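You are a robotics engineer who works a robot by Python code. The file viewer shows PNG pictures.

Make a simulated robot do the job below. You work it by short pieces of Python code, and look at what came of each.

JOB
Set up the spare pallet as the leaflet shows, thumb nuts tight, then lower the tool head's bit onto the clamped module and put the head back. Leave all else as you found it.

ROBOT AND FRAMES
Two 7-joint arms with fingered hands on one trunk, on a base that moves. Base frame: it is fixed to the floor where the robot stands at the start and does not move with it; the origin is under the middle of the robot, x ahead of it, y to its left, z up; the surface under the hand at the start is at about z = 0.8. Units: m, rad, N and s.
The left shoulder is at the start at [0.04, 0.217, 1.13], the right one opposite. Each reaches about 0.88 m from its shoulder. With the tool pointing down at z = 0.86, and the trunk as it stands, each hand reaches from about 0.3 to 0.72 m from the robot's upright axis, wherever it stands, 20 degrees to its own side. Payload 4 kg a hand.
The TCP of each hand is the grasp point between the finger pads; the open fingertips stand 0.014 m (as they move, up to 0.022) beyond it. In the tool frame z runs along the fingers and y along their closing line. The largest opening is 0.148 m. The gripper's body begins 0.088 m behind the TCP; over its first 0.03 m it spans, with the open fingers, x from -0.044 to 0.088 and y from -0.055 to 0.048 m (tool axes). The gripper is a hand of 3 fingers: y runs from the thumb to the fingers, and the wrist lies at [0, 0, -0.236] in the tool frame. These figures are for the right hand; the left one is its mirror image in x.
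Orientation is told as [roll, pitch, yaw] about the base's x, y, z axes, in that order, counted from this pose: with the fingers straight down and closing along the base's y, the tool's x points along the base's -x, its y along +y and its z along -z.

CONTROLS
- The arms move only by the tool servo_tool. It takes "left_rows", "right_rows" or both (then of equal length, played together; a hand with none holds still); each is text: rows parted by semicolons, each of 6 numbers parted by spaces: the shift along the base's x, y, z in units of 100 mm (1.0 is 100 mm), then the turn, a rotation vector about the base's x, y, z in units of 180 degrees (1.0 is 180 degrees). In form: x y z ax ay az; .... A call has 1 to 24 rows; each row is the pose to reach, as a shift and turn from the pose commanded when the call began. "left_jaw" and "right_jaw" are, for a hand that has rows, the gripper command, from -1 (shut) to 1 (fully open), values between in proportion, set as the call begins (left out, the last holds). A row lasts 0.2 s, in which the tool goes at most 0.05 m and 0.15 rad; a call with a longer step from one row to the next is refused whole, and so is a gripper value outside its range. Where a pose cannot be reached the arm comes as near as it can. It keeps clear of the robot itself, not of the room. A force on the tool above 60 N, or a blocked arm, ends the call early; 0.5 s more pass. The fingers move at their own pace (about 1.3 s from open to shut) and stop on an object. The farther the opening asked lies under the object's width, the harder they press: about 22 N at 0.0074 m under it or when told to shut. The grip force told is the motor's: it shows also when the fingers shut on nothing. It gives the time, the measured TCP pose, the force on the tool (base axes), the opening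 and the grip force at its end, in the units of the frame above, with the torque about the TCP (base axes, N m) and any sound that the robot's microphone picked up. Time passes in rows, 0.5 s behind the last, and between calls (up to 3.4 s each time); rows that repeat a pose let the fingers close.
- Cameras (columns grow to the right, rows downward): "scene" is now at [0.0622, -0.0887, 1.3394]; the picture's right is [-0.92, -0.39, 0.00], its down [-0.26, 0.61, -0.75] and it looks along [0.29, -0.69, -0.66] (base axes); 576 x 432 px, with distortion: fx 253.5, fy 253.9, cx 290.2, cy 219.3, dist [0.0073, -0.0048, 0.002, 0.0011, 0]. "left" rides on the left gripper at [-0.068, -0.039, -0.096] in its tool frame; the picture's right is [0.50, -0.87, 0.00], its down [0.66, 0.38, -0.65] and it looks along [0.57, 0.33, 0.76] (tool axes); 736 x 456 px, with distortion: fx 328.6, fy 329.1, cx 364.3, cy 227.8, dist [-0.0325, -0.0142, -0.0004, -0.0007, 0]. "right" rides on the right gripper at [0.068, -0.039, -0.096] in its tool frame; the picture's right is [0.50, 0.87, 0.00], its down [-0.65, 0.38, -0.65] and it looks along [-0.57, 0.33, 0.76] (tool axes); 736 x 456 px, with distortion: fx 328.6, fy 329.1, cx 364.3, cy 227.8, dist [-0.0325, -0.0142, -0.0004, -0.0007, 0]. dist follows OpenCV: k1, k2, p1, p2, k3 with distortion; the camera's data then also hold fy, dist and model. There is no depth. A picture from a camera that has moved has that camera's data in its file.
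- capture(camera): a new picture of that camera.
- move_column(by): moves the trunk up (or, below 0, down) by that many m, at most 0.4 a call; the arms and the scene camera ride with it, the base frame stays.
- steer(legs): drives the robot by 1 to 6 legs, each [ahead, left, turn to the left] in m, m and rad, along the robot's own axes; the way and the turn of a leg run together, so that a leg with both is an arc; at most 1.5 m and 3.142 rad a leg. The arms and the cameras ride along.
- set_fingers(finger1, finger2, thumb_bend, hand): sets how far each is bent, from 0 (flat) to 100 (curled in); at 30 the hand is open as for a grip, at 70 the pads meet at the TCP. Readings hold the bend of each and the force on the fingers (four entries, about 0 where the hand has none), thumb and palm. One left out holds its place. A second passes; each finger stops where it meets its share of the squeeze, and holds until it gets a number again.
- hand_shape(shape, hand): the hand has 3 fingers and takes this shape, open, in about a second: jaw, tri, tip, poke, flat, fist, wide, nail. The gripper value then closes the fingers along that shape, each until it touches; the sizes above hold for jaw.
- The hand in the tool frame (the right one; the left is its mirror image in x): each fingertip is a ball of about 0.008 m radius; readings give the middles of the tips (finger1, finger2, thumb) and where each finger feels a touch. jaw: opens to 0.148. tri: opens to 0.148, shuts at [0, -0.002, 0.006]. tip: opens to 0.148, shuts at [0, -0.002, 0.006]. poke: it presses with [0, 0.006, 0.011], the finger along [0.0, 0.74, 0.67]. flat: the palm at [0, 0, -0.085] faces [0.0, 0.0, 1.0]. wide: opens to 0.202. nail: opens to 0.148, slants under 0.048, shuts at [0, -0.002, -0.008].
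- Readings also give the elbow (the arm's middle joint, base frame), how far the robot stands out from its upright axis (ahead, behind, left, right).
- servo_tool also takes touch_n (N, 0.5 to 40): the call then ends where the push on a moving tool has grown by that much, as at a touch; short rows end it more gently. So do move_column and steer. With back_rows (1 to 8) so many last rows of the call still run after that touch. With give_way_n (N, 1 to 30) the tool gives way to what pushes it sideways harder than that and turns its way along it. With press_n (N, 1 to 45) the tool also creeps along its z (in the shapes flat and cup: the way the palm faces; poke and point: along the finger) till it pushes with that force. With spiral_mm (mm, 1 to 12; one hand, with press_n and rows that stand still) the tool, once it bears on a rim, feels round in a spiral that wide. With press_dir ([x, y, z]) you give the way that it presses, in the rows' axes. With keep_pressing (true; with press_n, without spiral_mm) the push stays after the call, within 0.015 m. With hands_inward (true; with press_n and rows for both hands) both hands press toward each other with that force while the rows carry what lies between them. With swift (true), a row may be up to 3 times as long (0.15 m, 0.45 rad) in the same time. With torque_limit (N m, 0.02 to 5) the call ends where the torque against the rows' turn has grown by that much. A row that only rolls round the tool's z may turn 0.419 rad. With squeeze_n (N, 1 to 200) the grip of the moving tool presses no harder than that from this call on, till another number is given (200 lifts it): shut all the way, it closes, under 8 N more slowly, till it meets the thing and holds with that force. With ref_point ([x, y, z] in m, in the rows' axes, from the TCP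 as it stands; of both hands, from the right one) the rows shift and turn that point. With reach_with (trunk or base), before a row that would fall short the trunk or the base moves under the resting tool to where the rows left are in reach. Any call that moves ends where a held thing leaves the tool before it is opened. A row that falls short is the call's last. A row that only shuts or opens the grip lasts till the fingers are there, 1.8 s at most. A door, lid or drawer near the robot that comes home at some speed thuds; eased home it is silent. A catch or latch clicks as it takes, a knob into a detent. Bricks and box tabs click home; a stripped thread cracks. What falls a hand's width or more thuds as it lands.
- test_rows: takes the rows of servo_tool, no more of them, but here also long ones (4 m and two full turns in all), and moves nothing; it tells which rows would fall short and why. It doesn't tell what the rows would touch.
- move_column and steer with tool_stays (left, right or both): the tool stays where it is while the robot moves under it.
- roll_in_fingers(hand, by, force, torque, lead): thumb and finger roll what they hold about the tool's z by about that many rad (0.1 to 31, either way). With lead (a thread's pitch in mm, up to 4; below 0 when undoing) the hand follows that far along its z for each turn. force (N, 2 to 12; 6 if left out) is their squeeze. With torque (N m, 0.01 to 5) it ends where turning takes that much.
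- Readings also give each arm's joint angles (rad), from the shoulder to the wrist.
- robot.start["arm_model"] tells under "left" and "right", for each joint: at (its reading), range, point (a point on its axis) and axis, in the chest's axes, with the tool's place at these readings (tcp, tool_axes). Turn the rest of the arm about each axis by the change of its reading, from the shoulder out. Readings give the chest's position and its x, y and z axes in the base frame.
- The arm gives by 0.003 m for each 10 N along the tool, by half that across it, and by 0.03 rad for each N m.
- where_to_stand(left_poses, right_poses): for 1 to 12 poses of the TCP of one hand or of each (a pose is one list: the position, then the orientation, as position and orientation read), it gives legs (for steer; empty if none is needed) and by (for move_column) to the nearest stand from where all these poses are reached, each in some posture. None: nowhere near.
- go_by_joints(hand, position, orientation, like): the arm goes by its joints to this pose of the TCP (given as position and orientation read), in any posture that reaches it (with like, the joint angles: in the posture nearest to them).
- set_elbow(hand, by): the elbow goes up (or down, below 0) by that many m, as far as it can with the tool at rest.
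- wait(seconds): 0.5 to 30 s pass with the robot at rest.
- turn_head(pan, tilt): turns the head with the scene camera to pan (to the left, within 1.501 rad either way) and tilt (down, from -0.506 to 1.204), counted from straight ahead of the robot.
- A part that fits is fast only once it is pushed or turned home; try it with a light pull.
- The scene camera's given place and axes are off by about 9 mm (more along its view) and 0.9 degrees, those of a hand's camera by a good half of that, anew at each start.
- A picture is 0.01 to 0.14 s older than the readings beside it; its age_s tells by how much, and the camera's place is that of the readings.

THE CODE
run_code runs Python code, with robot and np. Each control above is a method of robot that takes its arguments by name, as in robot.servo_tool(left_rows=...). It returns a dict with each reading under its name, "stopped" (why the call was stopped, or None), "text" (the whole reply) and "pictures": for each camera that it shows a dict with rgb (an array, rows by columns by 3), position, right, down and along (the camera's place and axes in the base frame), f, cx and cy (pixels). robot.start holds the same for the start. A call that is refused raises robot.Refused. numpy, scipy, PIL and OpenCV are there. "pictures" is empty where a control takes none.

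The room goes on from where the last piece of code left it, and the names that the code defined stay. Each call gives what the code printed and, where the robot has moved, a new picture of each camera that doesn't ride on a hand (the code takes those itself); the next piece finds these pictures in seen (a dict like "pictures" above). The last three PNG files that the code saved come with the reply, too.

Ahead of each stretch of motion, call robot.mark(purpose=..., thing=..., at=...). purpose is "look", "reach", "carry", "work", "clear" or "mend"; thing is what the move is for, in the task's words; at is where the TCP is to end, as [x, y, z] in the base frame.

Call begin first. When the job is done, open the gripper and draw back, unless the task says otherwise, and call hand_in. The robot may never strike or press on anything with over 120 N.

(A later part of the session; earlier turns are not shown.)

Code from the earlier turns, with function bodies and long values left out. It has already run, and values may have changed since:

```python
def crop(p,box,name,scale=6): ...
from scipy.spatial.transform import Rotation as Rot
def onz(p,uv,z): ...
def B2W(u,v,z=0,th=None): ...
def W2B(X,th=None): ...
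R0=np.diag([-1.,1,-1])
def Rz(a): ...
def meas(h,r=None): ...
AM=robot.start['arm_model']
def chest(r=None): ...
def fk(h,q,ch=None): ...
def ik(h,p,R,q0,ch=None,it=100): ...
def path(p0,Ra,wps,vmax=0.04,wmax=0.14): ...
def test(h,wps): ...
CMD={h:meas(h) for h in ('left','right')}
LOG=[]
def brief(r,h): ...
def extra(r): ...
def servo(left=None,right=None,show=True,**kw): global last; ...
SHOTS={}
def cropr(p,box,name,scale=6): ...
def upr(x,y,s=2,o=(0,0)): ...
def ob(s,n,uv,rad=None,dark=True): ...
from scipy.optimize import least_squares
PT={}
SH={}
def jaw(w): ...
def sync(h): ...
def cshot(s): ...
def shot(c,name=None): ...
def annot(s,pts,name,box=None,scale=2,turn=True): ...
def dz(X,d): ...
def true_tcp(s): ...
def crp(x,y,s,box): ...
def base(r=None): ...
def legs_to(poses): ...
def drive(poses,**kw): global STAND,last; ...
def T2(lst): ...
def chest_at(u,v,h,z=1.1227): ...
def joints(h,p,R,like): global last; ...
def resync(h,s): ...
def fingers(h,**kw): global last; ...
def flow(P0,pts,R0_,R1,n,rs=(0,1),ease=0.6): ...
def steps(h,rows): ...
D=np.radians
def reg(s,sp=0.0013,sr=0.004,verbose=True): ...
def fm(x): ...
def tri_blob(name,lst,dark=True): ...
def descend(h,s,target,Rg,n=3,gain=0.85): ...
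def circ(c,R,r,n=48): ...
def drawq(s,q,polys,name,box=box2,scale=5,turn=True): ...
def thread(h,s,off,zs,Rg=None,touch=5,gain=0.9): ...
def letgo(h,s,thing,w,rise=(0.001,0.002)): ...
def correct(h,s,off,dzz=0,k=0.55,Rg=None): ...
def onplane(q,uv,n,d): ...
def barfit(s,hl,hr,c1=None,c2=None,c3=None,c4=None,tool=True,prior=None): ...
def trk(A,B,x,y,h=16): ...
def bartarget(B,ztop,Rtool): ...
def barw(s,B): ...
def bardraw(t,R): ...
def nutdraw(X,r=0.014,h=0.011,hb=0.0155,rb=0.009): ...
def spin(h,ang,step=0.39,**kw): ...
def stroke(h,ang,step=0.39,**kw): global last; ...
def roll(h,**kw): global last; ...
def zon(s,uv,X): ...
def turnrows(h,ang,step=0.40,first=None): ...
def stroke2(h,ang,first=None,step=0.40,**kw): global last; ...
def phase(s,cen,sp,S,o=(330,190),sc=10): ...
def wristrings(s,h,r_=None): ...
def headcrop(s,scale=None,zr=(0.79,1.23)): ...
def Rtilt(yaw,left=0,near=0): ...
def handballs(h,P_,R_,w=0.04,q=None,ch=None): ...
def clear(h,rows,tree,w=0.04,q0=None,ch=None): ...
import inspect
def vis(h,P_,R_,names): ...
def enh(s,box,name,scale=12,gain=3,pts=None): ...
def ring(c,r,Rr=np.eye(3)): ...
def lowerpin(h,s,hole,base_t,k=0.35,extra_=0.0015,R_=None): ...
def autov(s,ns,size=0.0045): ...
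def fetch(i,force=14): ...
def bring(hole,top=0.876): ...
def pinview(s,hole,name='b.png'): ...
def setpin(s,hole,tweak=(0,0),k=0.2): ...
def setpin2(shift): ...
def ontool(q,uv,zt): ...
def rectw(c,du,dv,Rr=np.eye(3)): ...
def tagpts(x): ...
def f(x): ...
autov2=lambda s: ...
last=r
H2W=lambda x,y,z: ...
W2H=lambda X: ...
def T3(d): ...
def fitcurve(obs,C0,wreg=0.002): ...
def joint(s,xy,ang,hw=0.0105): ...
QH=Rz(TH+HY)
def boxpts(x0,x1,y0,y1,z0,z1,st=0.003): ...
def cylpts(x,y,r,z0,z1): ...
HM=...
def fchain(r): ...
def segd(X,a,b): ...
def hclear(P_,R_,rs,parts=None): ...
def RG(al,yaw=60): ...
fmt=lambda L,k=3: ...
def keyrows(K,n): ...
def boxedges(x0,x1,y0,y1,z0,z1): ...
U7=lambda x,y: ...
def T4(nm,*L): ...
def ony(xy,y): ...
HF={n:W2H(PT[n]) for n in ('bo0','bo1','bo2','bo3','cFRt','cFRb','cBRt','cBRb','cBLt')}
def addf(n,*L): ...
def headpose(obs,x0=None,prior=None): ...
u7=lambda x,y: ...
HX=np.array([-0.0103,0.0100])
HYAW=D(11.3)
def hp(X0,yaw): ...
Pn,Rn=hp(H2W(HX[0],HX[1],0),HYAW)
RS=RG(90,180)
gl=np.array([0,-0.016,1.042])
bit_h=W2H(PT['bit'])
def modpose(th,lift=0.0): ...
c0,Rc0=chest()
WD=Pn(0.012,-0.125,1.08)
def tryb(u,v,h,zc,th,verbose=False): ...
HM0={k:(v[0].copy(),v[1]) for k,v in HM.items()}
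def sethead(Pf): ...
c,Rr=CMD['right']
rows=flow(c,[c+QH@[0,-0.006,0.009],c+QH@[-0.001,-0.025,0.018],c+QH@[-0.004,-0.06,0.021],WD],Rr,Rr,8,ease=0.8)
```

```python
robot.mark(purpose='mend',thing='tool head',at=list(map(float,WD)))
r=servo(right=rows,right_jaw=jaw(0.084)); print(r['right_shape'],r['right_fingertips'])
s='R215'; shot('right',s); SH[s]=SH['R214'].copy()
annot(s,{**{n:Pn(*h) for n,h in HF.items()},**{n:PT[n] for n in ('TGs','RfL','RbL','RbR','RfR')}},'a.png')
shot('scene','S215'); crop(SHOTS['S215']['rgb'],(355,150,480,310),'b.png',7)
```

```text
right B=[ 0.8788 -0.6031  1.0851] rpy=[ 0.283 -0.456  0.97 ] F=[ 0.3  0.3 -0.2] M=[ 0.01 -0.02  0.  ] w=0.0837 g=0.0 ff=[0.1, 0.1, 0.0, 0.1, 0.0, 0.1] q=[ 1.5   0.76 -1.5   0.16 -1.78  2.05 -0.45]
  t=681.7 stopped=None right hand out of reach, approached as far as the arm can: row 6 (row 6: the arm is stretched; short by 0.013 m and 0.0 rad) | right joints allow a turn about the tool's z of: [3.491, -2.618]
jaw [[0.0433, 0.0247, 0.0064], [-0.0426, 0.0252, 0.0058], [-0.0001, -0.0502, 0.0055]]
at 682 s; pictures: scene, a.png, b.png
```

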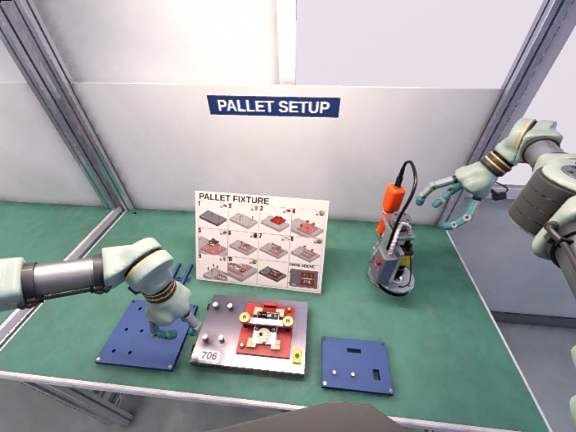

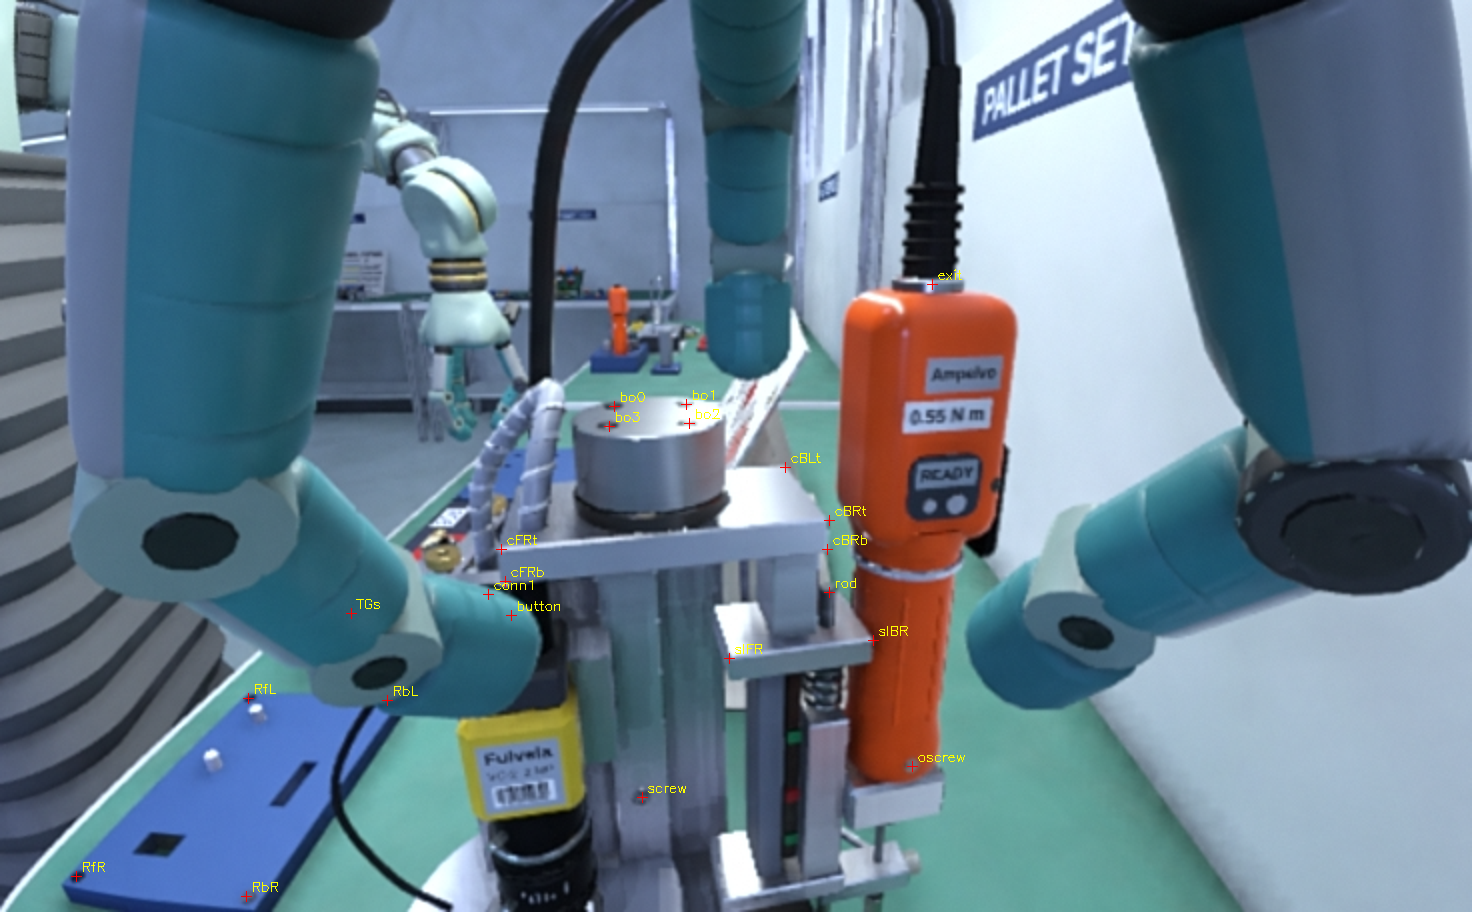

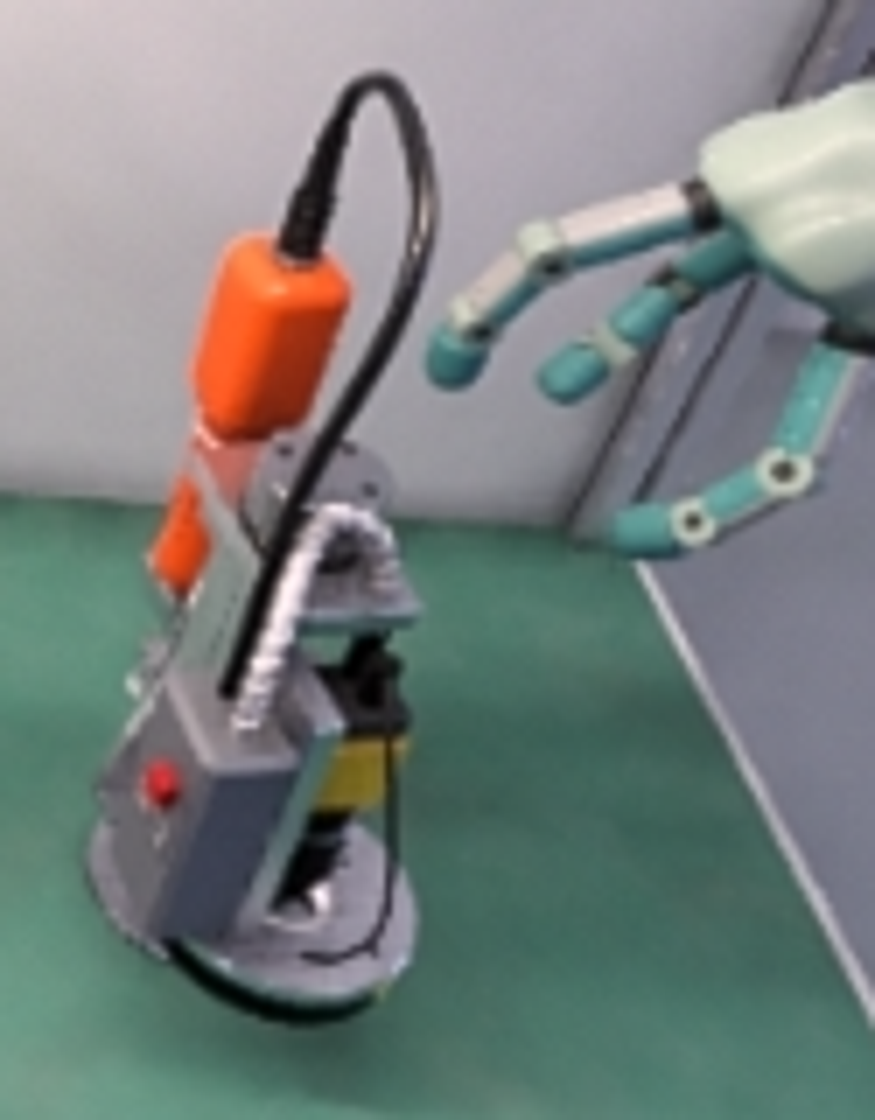

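```python
GW=Pn(*gl)
robot.mark(purpose='reach',thing='tool head',at=list(map(float,GW)))
L,tr=legs_to([(0.172,-0.52,0.5)]); print(L,np.round(tr[:,0].max(),4))
r=drive([(0.172,-0.52,0.5)],tool_stays='both')
print(brief(r,'left')); print(brief(r,'right'))
```

```text
[[-0.0993133288582824, -0.2240295774277872, 0.20800000000000018]] 0.1772
base [ 0.1714 -0.2859  0.298 ] None cut short: leg 1 t 683.3 [0.637, 0.276, 0.484, 0.683]
left B=[0.5713 0.0221 0.9274] rpy=[0.005 0.005 1.808] F=[0.2 0.3 0.5] M=[ 0.01 -0.01  0.01] w=0.0296 g=0.1 ff=[0.1, 0.0, 0.0, 0.0, 0.0, 0.1] q=[ 1.43  0.64 -1.87  1.78 -2.19  1.44  0.72]
right B=[ 0.8784 -0.6054  1.0856] rpy=[ 0.285 -0.457  0.97 ] F=[ 0.  -0.1 -0.4] M=[-0.01  0.01  0.  ] w=0.0837 g=0.0 ff=[0.0, 0.0, 0.0, 0.0, 0.0, 0.0] q=[ 1.51  0.68 -1.47  0.   -1.86  2.12 -0.56]
at 683 s; pictures: scene
```

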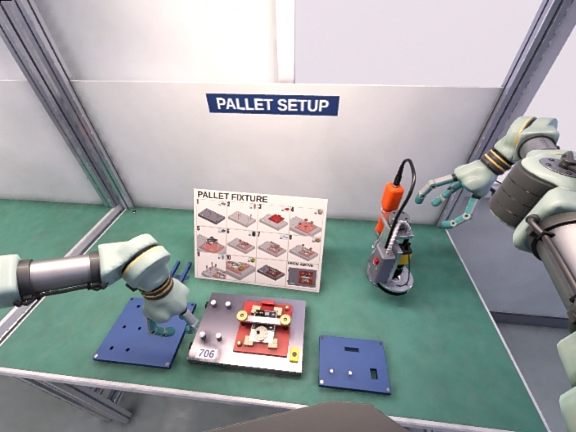

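```python
c,Rr=CMD['right']; tgt=B2W(0.838,-0.635,1.085); R1=RG(30,105)
rows=flow(c,[tgt],Rr,R1,6,ease=0.5); print(steps('right',rows),min(hclear(p_,r_,[0.05]*3)[0] for p_,r_ in rows)); print(test('right',rows)[:160])
r=servo(right=rows)
if r['right_joint angles'][3]>0.3:
    r=drive([(0.172,-0.52,0.5)],tool_stays='both')
    print(brief(r,'left')); print(brief(r,'right'))
    if 'cut short' not in r['text'] and not r['stopped']:
        r=robot.move_column(by=-0.2,tool_stays='both'); last=r; LOG.append(r); sync('left'); sync('right')
        print(r['stopped'],extra(r),r['clock']); print(brief(r,'left')); print(brief(r,'right')); print(W2B(r['left_elbow']),W2B(r['right_elbow']))
```

```text
(np.float64(0.010208997432443525), np.float64(0.14563176518314344)) (np.float64(0.03524673743008376), 'f2', 'flange')
right hand would fall short: row 2, 3, 4, 5, 6 (row 2: joint 4 at its end (1 is at the shoulder); short by 0.01 m and 0.14 rad; another posture of the arm reach
right B=[ 0.8762 -0.6087  1.0865] rpy=[ 0.234 -0.485  1.092] F=[ 0.4 -0.   0.4] M=[-0.01 -0.03  0.  ] w=0.0837 g=0.1 ff=[0.0, 0.0, 0.1, 0.0, 0.0, 0.0] q=[ 1.51  0.7  -1.48  0.02 -1.86  2.13 -0.67]
  t=684.3 stopped=None right hand out of reach, approached as far as the arm can: row 2 (row 2: joint 4 at its end (1 is at the shoulder); short by 0.01 m and 0.14 rad) | right joints allow a turn about the tool's z of: [3.665, -2.269]
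at 684 s; pictures: scene
```

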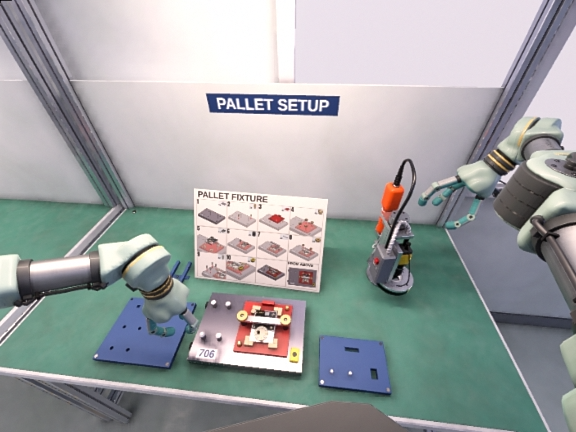

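```python
q0=np.array(last['right_joint angles'])
for j4 in (0,0.1,0.2,0.3,0.4,0.6,0.9):
    q=q0.copy(); q[3]=j4; pts=fk('right',q)[2]; print(j4,round(np.linalg.norm(pts[5]-pts[1]),4),end='; ')
tgt=B2W(0.835,-0.645,1.085); R1=RG(32,130)
qs=np.array([1.5,1.0,-1.5,0.8,-1.75,1.9,-1.2]); q1,e=ik('right',tgt,R1,qs); print('\n',np.round(q1,2),e,np.round(q0,2))
for t in np.linspace(0,1,9):
    p_,r_=fk('right',q0+t*(q1-q0))[:2]; print(np.round(W2B(p_),3),fmt(hclear(p_,r_,[0.05]*3),1))
def R2rpy(R_): return Rot.from_matrix(R_@R0.T).as_euler('xyz')
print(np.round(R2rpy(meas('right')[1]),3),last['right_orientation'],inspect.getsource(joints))
```

```text
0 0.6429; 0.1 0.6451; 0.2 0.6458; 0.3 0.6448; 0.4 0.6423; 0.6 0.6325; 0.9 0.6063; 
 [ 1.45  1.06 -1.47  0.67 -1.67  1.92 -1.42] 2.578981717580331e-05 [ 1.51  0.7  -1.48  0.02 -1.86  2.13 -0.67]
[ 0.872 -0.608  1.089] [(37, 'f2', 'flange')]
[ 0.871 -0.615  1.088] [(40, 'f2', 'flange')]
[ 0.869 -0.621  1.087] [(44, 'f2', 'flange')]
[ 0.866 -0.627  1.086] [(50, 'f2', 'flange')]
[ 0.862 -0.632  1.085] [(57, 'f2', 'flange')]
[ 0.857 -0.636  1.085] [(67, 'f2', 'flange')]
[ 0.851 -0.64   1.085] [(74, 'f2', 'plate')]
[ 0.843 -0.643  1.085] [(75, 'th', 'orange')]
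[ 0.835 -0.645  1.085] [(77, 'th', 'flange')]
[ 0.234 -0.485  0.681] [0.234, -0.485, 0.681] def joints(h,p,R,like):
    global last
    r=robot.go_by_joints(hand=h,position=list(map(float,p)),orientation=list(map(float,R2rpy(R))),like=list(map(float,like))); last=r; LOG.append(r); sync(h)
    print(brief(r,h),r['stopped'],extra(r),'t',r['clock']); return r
at 684 s; pictures: none, as the robot has not moved
```

```python
robot.mark(purpose='mend',thing='tool head',at=list(map(float,tgt)))
r=joints('right',tgt,R1,q1)
if r['right_joint angles'][3]>0.4 and not r['stopped']:
    robot.mark(purpose='reach',thing='tool head',at=list(map(float,GW)))
    r=drive([(0.172,-0.52,0.5)],tool_stays='both')
    print(brief(r,'left')); print(brief(r,'right'))
    if 'cut short' not in r['text'] and not r['stopped']:
        r=robot.move_column(by=-0.2,tool_stays='both'); last=r; LOG.append(r); sync('left'); sync('right')
        print(r['stopped'],extra(r),r['clock']); print(brief(r,'left')); print(brief(r,'right')); print(W2B(r['left_elbow']),W2B(r['right_elbow']))
```

```text
right B=[ 0.8352 -0.6445  1.0863] rpy=[-0.381 -0.416  2.34 ] F=[ 0.  -0.3  0.6] M=[-0.01  0.02  0.05] w=0.0837 g=0.1 ff=[0.0, 0.0, 0.0, 0.1, 0.1, 0.0] q=[ 1.51  1.09 -1.55  0.73 -1.62  1.89 -1.37] None  t 686.4
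base [ 0.1738 -0.5236  0.495 ] None  t 692.1 [0.691, 0.276, 0.455, 0.619]
left B=[0.5753 0.0202 0.9281] rpy=[0.01  0.006 1.808] F=[-0.   0.5 -0.4] M=[ 0.04 -0.01 -0.02] w=0.0296 g=0.1 ff=[0.0, 0.1, 0.0, 0.1, 0.1, 0.0] q=[ 1.44  0.55 -1.87  1.03 -1.88  1.43 -0.2 ]
right B=[ 0.8349 -0.6505  1.0856] rpy=[-0.381 -0.417  2.338] F=[-0.4  0.7 -0.9] M=[ 0.02 -0.01  0.03] w=0.0837 g=0.1 ff=[0.0, 0.0, 0.0, 0.0, 0.0, 0.0] q=[ 1.39  1.27 -1.4   1.47 -1.59  1.43 -0.49]
None  695.7
left B=[0.5752 0.0204 0.9282] rpy=[0.01  0.006 1.808] F=[-0.1 -0.2 -0.1] M=[ 0.02 -0.01 -0.02] w=0.0296 g=0.0 ff=[0.1, 0.0, 0.0, 0.0, 0.0, 0.1] q=[ 1.83  0.6  -1.92  1.15 -1.85  1.79 -0.32]
right B=[ 0.8362 -0.6494  1.086 ] rpy=[-0.38  -0.417  2.338] F=[ 0.4 -0.6  0.3] M=[0.01 0.02 0.  ] w=0.0837 g=0.1 ff=[0.0, 0.0, 0.0, 0.1, 0.0, 0.0] q=[ 1.87  1.16 -1.41  1.3  -1.81  2.02 -0.6 ]
[ 0.2915 -0.0086  1.1835] [ 0.6102 -0.906   1.1676]
at 696 s; pictures: scene
```

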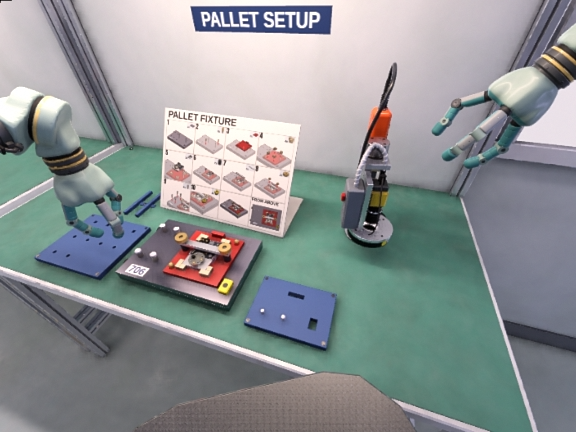

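```python
HM0['column']=(boxpts(-0.02,0.022,0.001,0.025,0.87,1.035),0)
HM0['camera']=(np.r_[boxpts(-0.064,-0.031,-0.034,0.0,0.93,0.999),cylpts(-0.054,-0.0145,0.006,1.0,1.026),cylpts(-0.042,-0.0145,0.006,1.0,1.035)],0)
HM0['slide']=(np.r_[boxpts(0.02,0.069,-0.029,0.005,0.9,1.0015),cylpts(0.055,-0.0217,0.003,1.0,1.018)],0)
sethead(Pn)
RS=RG(88,180)
for z in (1.030,1.0325,1.035,1.037):
    for y in (-0.03,-0.022,-0.017): print(z,y,fmt(hclear(Pn(0,y,z),Rn(RS),[0.019,0.019,0.06]),4))
c,Rr=CMD['right']; pre=Pn(0,-0.064,1.034)
rowsP=flow(c,[Pn(-0.022,-0.105,1.058),pre],Rr,Rn(RS),13,rs=(0,0.92),ease=0.6); print(steps('right',rowsP))
q=np.array(last['right_joint angles'])
for p_,r_ in rowsP:
    q,e=ik('right',p_,r_,q); pts=fk('right',q)[2]; print(np.round(q,2),round(np.linalg.norm(pts[5]-pts[1]),3),fmt(hclear(p_,r_,[0.019,0.019,0.06]),1))
print(test('right',rowsP+[(Pn(0,-0.017,1.037),Rn(RS))])[:300])
```

```text
1.03 -0.03 [(5, 'th', 'flange'), (6, 'f1', 'plate'), (6, 'f2', 'plate'), (7, 'f1', 'slide')]
1.03 -0.022 [(4, 'f1', 'slide'), (4, 'f2', 'camera'), (4, 'f1', 'post'), (5, 'th', 'flange')]
1.03 -0.017 [(1, 'f1', 'post'), (2, 'f1', 'slide'), (3, 'f2', 'camera'), (3, 'f2', 'column')]
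1.0325 -0.03 [(3, 'f1', 'plate'), (3, 'f2', 'plate'), (8, 'th', 'flange'), (9, 'f1', 'post')]
1.0325 -0.022 [(3, 'f1', 'plate'), (3, 'f2', 'plate'), (4, 'f1', 'post'), (6, 'f1', 'slide')]
1.0325 -0.017 [(1, 'f1', 'post'), (3, 'f1', 'plate'), (3, 'f2', 'plate'), (3, 'f2', 'column')]
1.035 -0.03 [(1, 'f1', 'plate'), (1, 'f2', 'plate'), (9, 'f1', 'post'), (10, 'th', 'flange')]
1.035 -0.022 [(1, 'f1', 'plate'), (1, 'f2', 'plate'), (5, 'f1', 'post'), (8, 'f2', 'camera')]
1.035 -0.017 [(1, 'f1', 'plate'), (1, 'f2', 'plate'), (1, 'f1', 'post'), (3, 'f2', 'column')]
1.037 -0.03 [(-1, 'f1', 'plate'), (-1, 'f2', 'plate'), (9, 'f1', 'post'), (10, 'f1', 'flange')]
1.037 -0.022 [(-1, 'f1', 'plate'), (-1, 'f2', 'plate'), (4, 'f1', 'post'), (8, 'f2', 'camera')]
1.037 -0.017 [(-1, 'f1', 'plate'), (-1, 'f2', 'plate'), (1, 'f1', 'post'), (3, 'f2', 'column')]
(np.float64(0.009398126614551791), np.float64(0.1312534597019474))
[ 1.82  1.18 -1.37  1.3  -1.74  1.94 -0.64] 0.55 [(71, 'th', 'orange')]
[ 1.75  1.22 -1.33  1.33 -1.66  1.84 -0.67] 0.546 [(68, 'th', 'orange')]
[ 1.68  1.25 -1.28  1.35 -1.56  1.74 -0.73] 0.542 [(64, 'th', 'orange')]
[ 1.6   1.27 -1.25  1.36 -1.44  1.63 -0.82] 0.541 [(61, 'th', 'orange')]
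[ 1.52  1.29 -1.21  1.35 -1.31  1.54 -0.94] 0.542 [(58, 'th', 'flange')]
[ 1.44  1.29 -1.18  1.33 -1.18  1.47 -1.09] 0.545 [(53, 'th', 'flange')]
[ 1.36  1.27 -1.15  1.3  -1.06  1.44 -1.26] 0.552 [(48, 'th', 'flange')]
[ 1.29  1.24 -1.12  1.24 -0.95  1.44 -1.45] 0.56 [(44, 'th', 'flange')]
[ 1.24  1.2  -1.1   1.18 -0.88  1.48 -1.63] 0.57 [(40, 'th', 'flange')]
[ 1.2   1.15 -1.08  1.1  -0.84  1.55 -1.8 ] 0.582 [(36, 'th', 'flange')]
[ 1.18  1.1  -1.06  1.01 -0.82  1.64 -1.95] 0.593 [(32, 'f2', 'plate')]
[ 1.17  1.05 -1.05  0.93 -0.82  1.73 -2.08] 0.603 [(28, 'f1', 'plate')]
[ 1.17  1.04 -1.05  0.92 -0.82  1.73 -2.08] 0.604 [(25, 'f1', 'plate')]
every row is in reach
right fingertips at the last pose, as now bent (base frame): [[0.611, -0.828, 1.011], [0.527, -0.809, 1.011], [0.57, -0.816, 1.086]]
at 696 s; pictures: scene
```

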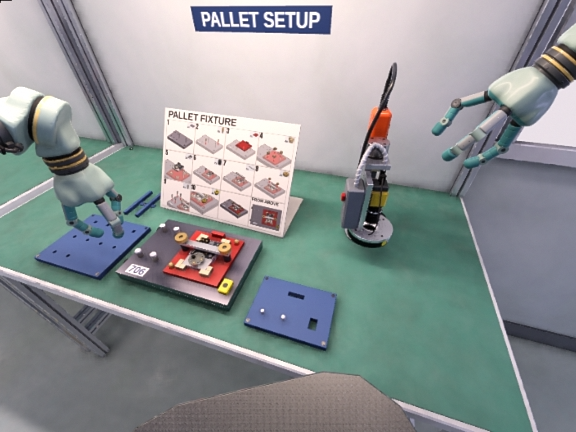

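```python
fingers('right',finger1=64,finger2=64,thumb_bend=41)
r=servo(right=rowsP)
s='R216'; shot('right',s); print(r['right_fingertips'])
annot(s,{**{n:Pn(*h) for n,h in HF.items()},**{n:PT[n] for n in ('TGs','RfL','RbL','RbR','RfR','Tk1','Tk2','Tk3')}},'a.png')
shot('scene','S216'); crop(SHOTS['S216']['rgb'],(330,55,480,255),'b.png',5)
```

```text
right B=[ 0.8364 -0.6493  1.0855] rpy=[-0.38  -0.418  2.337] F=[0.3 0.5 0.1] M=[0.04 0.04 0.01] w=0.0581 g=0.0 ff=[0.0, 0.2, 0.0, 0.1, 0.0, 0.0] q=[ 1.87  1.16 -1.41  1.31 -1.81  2.02 -0.6 ] 
   [[0.0169, 0.0099, 0.0063], [-0.0172, 0.01, 0.006], [-0.0004, -0.0619, 0.0061]] None [64.0, 64.0, 43.0] None 
right B=[ 0.8575 -0.5728  1.0323] rpy=[-1.54  -0.004 -2.95 ] F=[0.8 0.2 0.2] M=[-0.02  0.04  0.02] w=0.0583 g=0.2 ff=[0.1, 0.0, 0.1, 0.0, 0.1, 0.0] q=[ 1.14  1.05 -1.01  0.97 -0.83  1.7  -2.06]
  t=700.2 stopped=None right joints allow a turn about the tool's z of: [5.411, -1.047]
[[0.016, 0.0103, 0.006], [-0.0172, 0.01, 0.006], [-0.0004, -0.0619, 0.0061]]
at 700 s; pictures: scene, a.png, b.png
```

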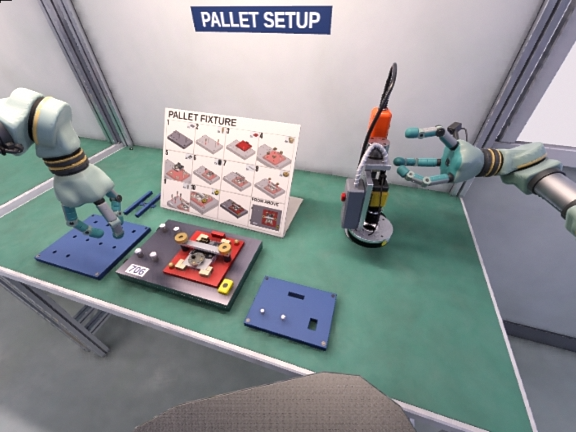

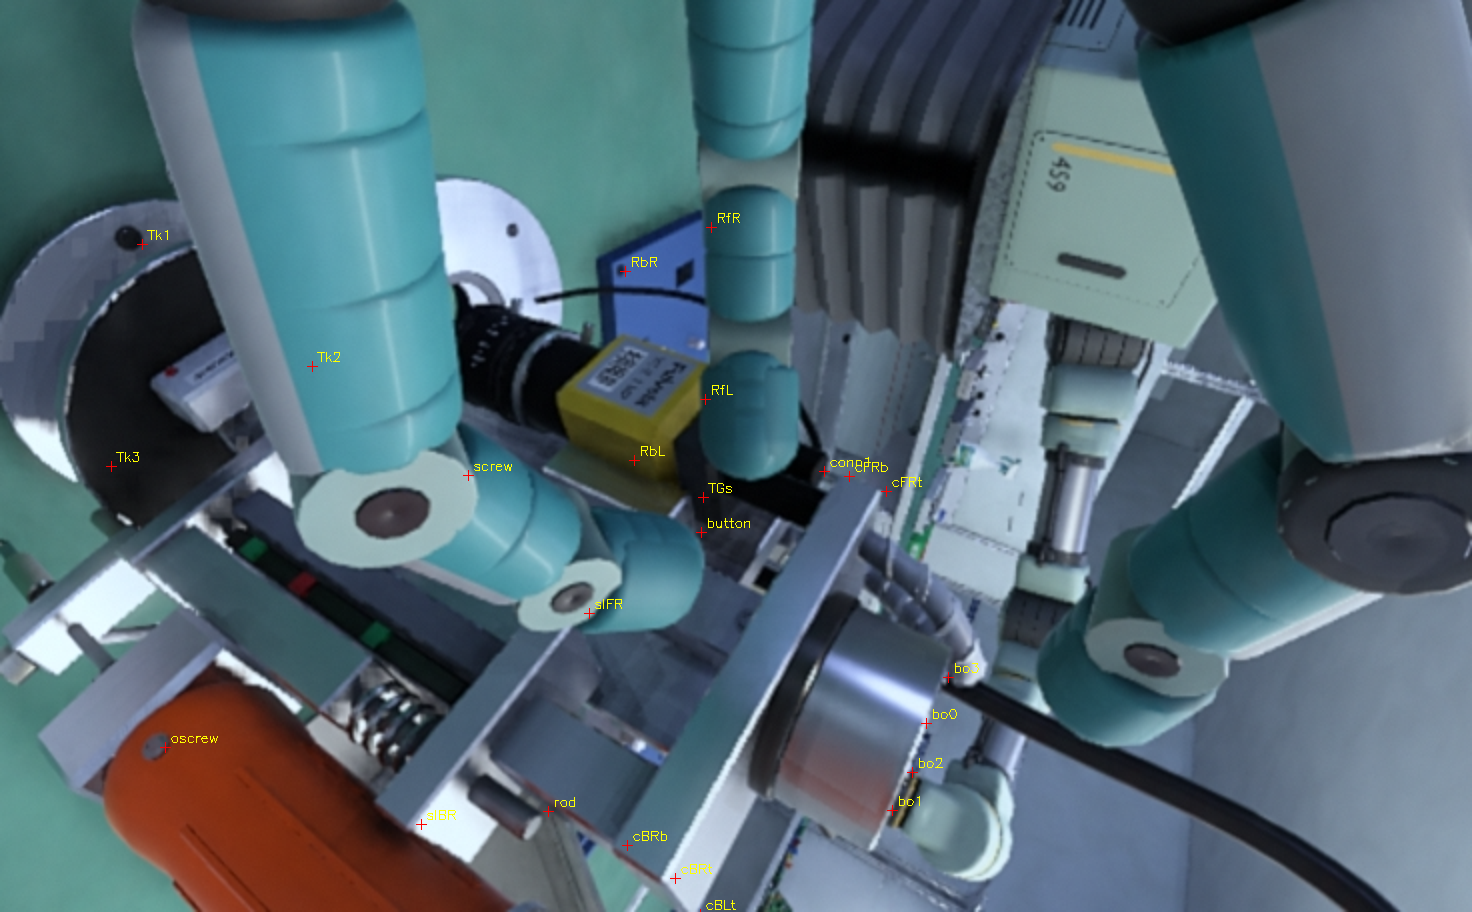

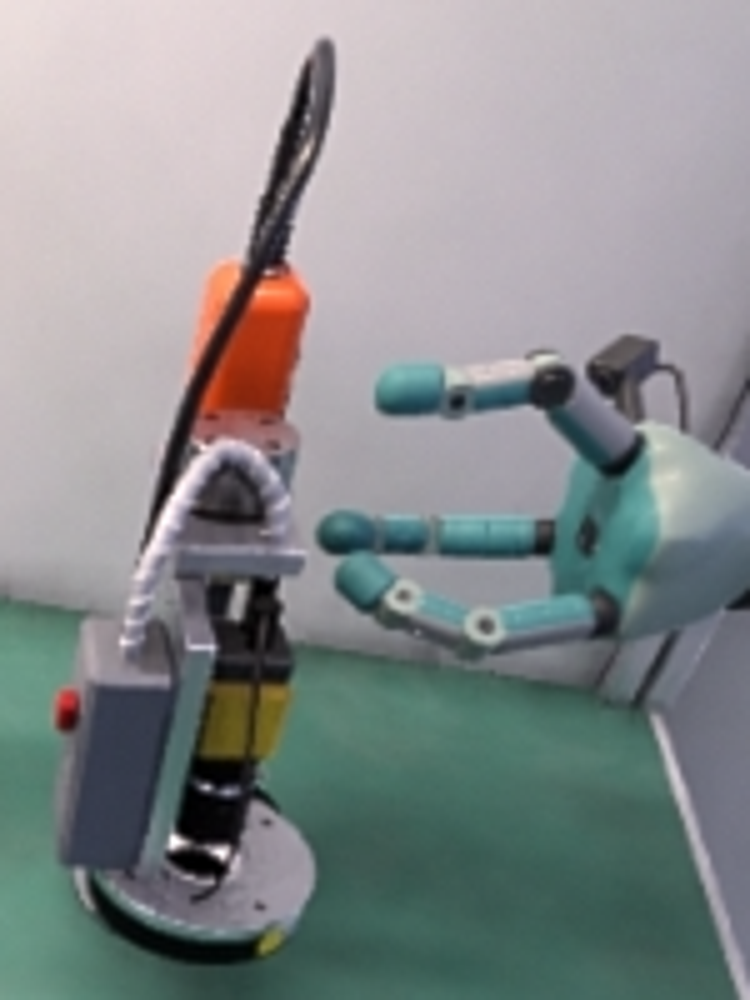

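```python
cropr(SHOTS['R216'],(170,210,510,456),'a.png',4)
cropr(SHOTS['R216'],(0,80,300,400),'b.png',4)
```

```text
at 700 s; pictures: a.png, b.png
```

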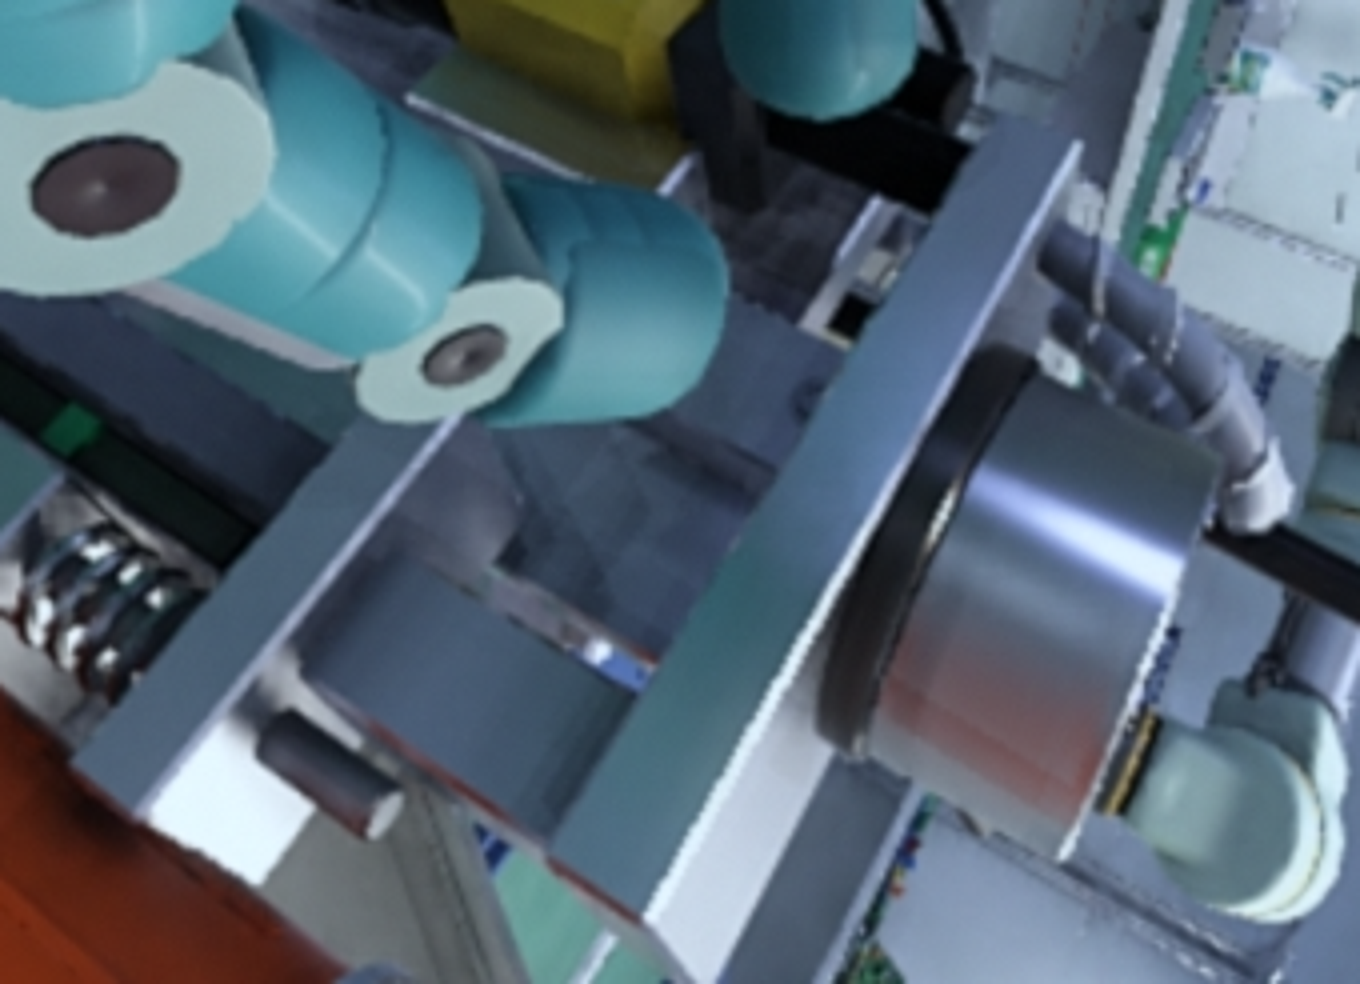

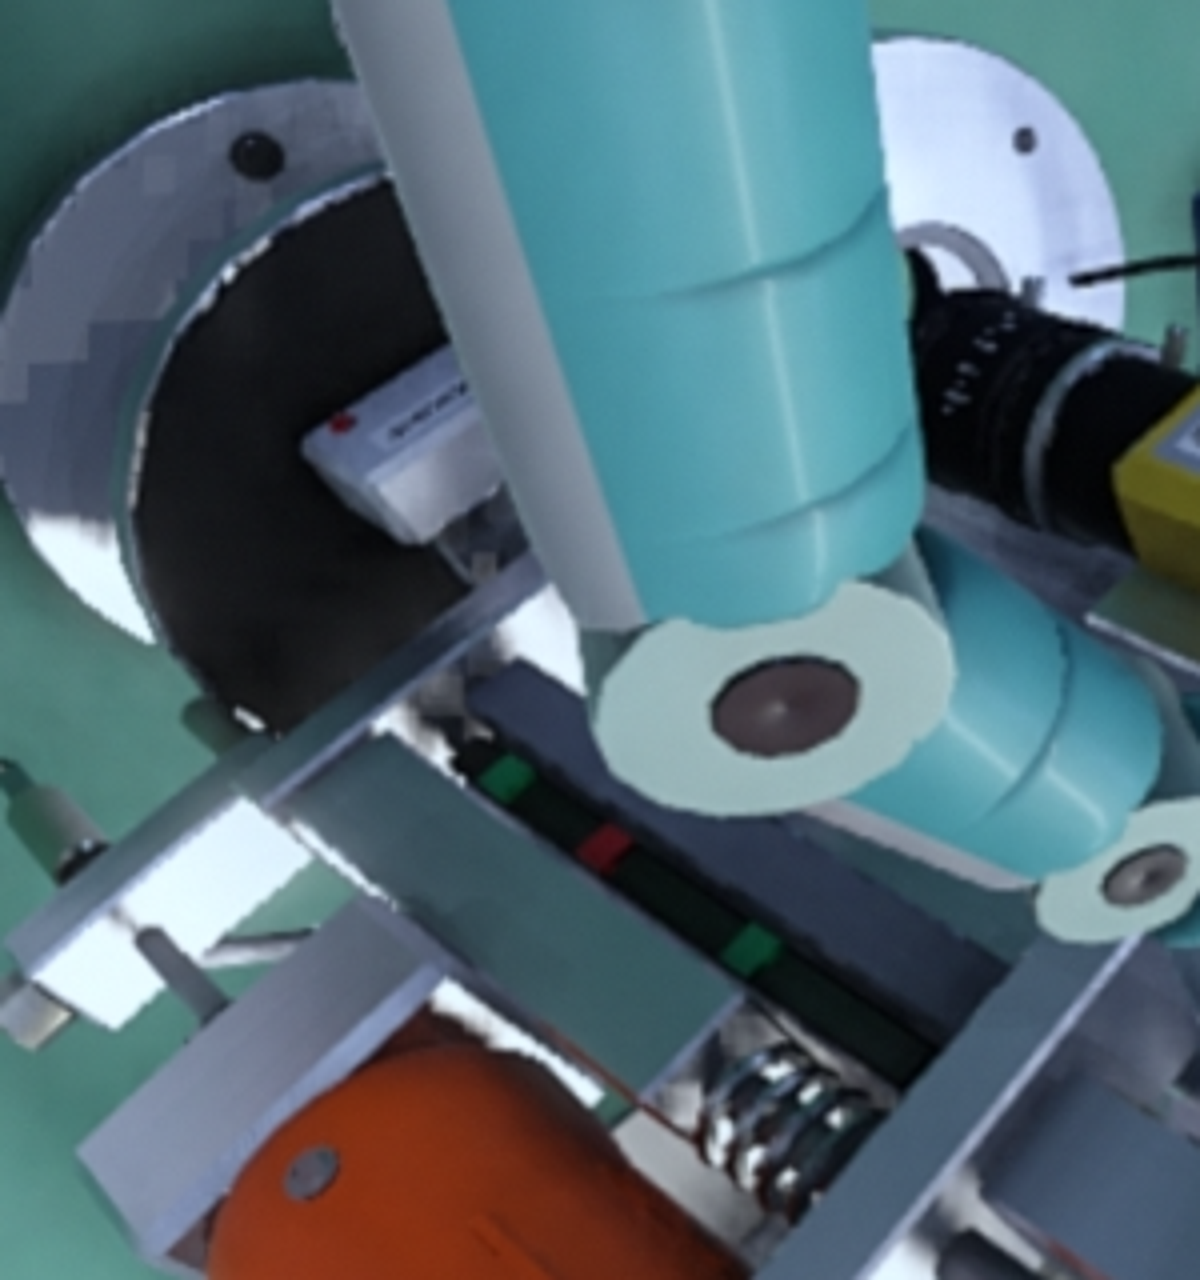

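```python
ba=(170,210,510,456); bb=(0,80,300,400)
for n,h_ in HF.items(): PT['n_'+n]=Pn(*h_)
s='R216'
for n,xy in dict(cFRt=(1080,143),cFRb=(1000,113),cBRt=(645,918),cBRb=(552,855),slBR=(140,812),rod=(385,815),conn1=(960,95)).items(): ob(s,'n_'+n,crp(*xy,4,ba))
ob(s,'n_oscrew',crp(312,1172,4,bb)); ob(s,'Tk1',crp(257,156,4,bb)); ob(s,'RbR',upr(621,270))
reg(s,sp=0.005,sr=0.008)
def loc(X,Pf=None):
    Pf=Pf or Pn; o=Pf(0,0,0); A=np.array([Pf(1,0,0)-o,Pf(0,1,0)-o,Pf(0,0,1)-o]); return (np.asarray(X)-o)@A.T
def locR(R_,Pf=None):
    Pf=Pf or Pn; o=Pf(0,0,0); A=np.array([Pf(1,0,0)-o,Pf(0,1,0)-o,Pf(0,0,1)-o]); return A@R_
a,Ra=true_tcp(s); print('tcp local',np.round(loc(a),4),np.round(locR(Ra),3),'meas',np.round(loc(meas('right')[0]),4))
q=cshot(s)
print('post BRb',np.round(loc(T2([('R216',crp(305,668,4,ba)),('R215',upr(815,632))])[0]),4))
print('bit',np.round(loc(onz(q,crp(3,765,4,bb),0.8233)),4),bit_h)
pad=np.array([W2B(onz(q,crp(x,y,4,bb),0.86))[:2] for x,y in ((385,178),(300,215),(235,270),(180,345),(145,420),(133,510),(145,600),(180,660),(250,720))])
sol=least_squares(lambda x:np.linalg.norm(pad-x[:2],axis=1)-x[2],[0.858,-0.525,0.05]); print('pad',sol.x,np.round(sol.fun*1000,1))
```

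```text
R216 shift [-1.5  0.7  1.2  9.  -3.6 -7.5] res {'n_cFRt': [0.3, 0.2], 'n_cFRb': [-1.1, 0.2], 'n_cBRt': [-0.3, -0.5], 'n_cBRb': [0.2, 0.2], 'n_slBR': [0.2, 0.5], 'n_rod': [-2.2, 7.8], 'n_conn1': [1.4, -1.5], 'n_oscrew': [0.7, -0.4], 'Tk1': [-1.8, -0.3], 'RbR': [0.1, 2.4]} tcp [ 0.8566 -0.5734  1.0336]
tcp local [-0.0027 -0.0635  1.0336] [[ 1.     0.     0.005]
 [-0.005 -0.021  1.   ]
 [ 0.001 -1.    -0.021]] meas [-0.0018 -0.063   1.0323]
post BRb [ 0.0511 -0.0201  1.0016]
bit [ 0.0867 -0.0116  0.8233] [ 0.0862 -0.0142  0.8233]
pad [ 0.8616 -0.53    0.0498] [-0.   0.3 -0.1 -0.4 -0.1 -0.1  0.4  0.2 -0.3]
at 700 s; pictures: none, as the robot has not moved
```

```python
resync('right','R216'); c,Rr=CMD['right']; RGs=Rn(RS)
rows=[(Pn(-0.0022,-0.053,1.0325),RGs),(Pn(-0.0015,-0.040,1.032),RGs),(Pn(-0.0012,-0.028,1.0322),RGs),(Pn(-0.001,-0.0215,1.0328),RGs),(Pn(-0.001,-0.0185,1.0345),RGs)]
print(steps('right',rows))
r=servo(right=rows,touch_n=2)
s='R217'; shot('right',s); SH[s]=SH['R216'].copy()
annot(s,{**{n:Pn(*h) for n,h in HF.items()},**{n:PT[n] for n in ('RbR','Tk1')}},'a.png')
shot('scene','S217'); crop(SHOTS['S217']['rgb'],(345,105,455,205),'b.png',9)
```

```text
(np.float64(0.013028430450365046), np.float64(0.010242888263493222))
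right B=[ 0.8516 -0.5286  1.0335] rpy=[-1.531 -0.003 -2.95 ] F=[-0.5  0.8  0. ] M=[-0.01 -0.    0.01] w=0.0583 g=0.0 ff=[0.3, 0.0, 0.1, 0.0, 0.0, 0.0] q=[ 1.13  1.02 -0.99  1.07 -0.8   1.54 -1.95]
  t=702.7 stopped=None right joints allow a turn about the tool's z of: [5.585, -1.047]
at 703 s; pictures: scene, a.png, b.png
```

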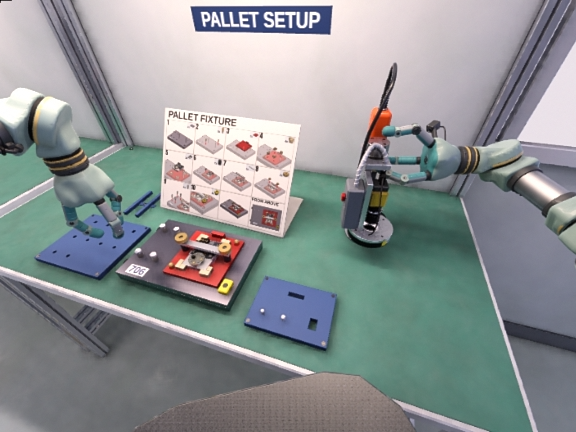

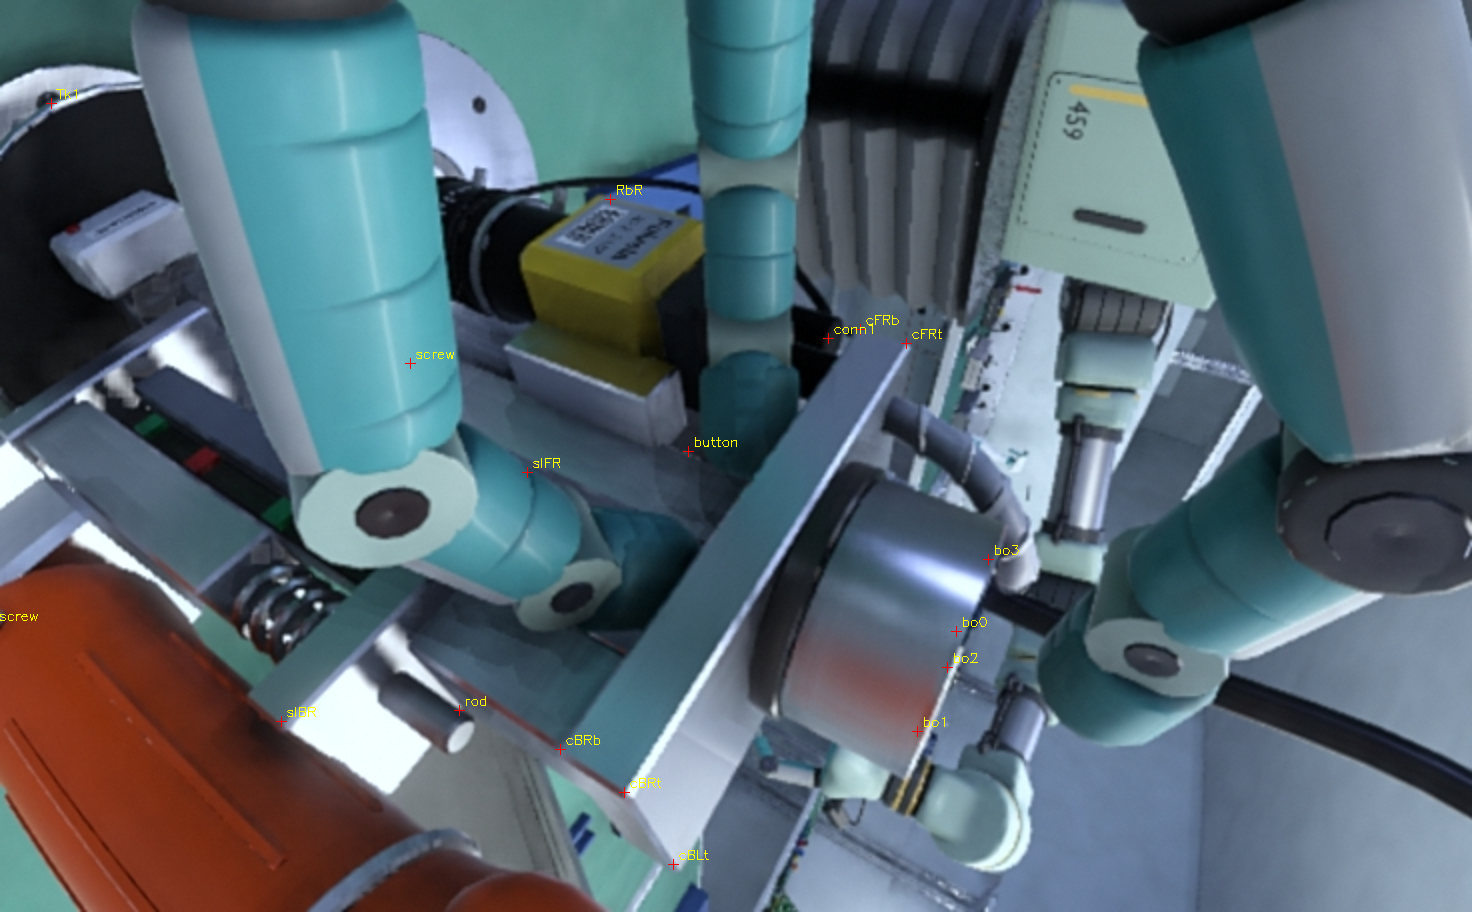

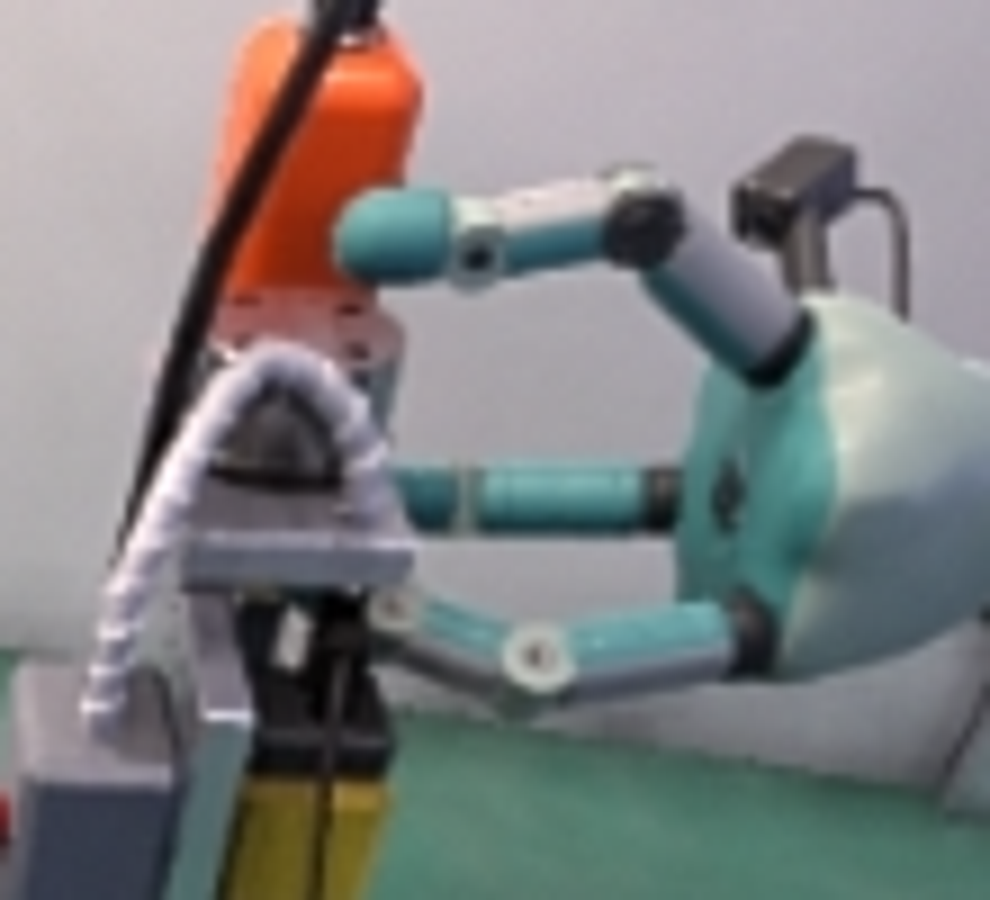

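```python
s='R217'
for n,xy in dict(cFRt=(908,341),cFRb=(860,327),cBRt=(625,795),cBRb=(557,749),slBR=(288,722),cBLt=(672,868)).items(): ob(s,'n_'+n,upr(*xy))
ob(s,'Tk1',upr(48,101))
reg(s,sp=0.004,sr=0.008)
a,Ra=true_tcp(s); print('tcp local',np.round(loc(a),4),np.round(locR(Ra),3),'meas',np.round(loc(meas('right')[0]),4))
print([np.round(loc(a+Ra@np.array(x)),4).tolist() for x in last['right_fingertips']],last.get('right_touch'))
for x in last.get('right_touch') or []:
    if x is not None: print(np.round(loc(a+Ra@np.array(x)),4))
print(fmt(hclear(a,Ra,[0.0195,0.0198,0.062]),6))
```

```text
R217 shift [-1.7  1.8  0.8  8.9 -1.8 -1.4] res {'n_cFRt': [0.2, -0.1], 'n_cFRb': [-0.4, -0.0], 'n_cBRt': [0.8, 0.6], 'n_cBRb': [-0.6, -0.9], 'n_slBR': [6.7, 0.2], 'n_cBLt': [-0.3, 0.0], 'Tk1': [0.1, -0.1]} tcp [ 0.8502 -0.5276  1.0344]
tcp local [-0.0005 -0.0172  1.0344] [[ 1.    -0.003 -0.001]
 [ 0.001 -0.029  1.   ]
 [-0.003 -1.    -0.029]] meas [ 0.0007 -0.0185  1.0335]
[[0.0155, -0.0115, 1.0238], [-0.0177, -0.0115, 1.0243], [-0.0007, -0.0093, 1.0961]] None
[(1, 'f1', 'post'), (2, 'f1', 'plate'), (2, 'f2', 'plate'), (4, 'f1', 'column'), (4, 'f2', 'column'), (4, 'f2', 'camera')]
at 703 s; pictures: none, as the robot has not moved
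```

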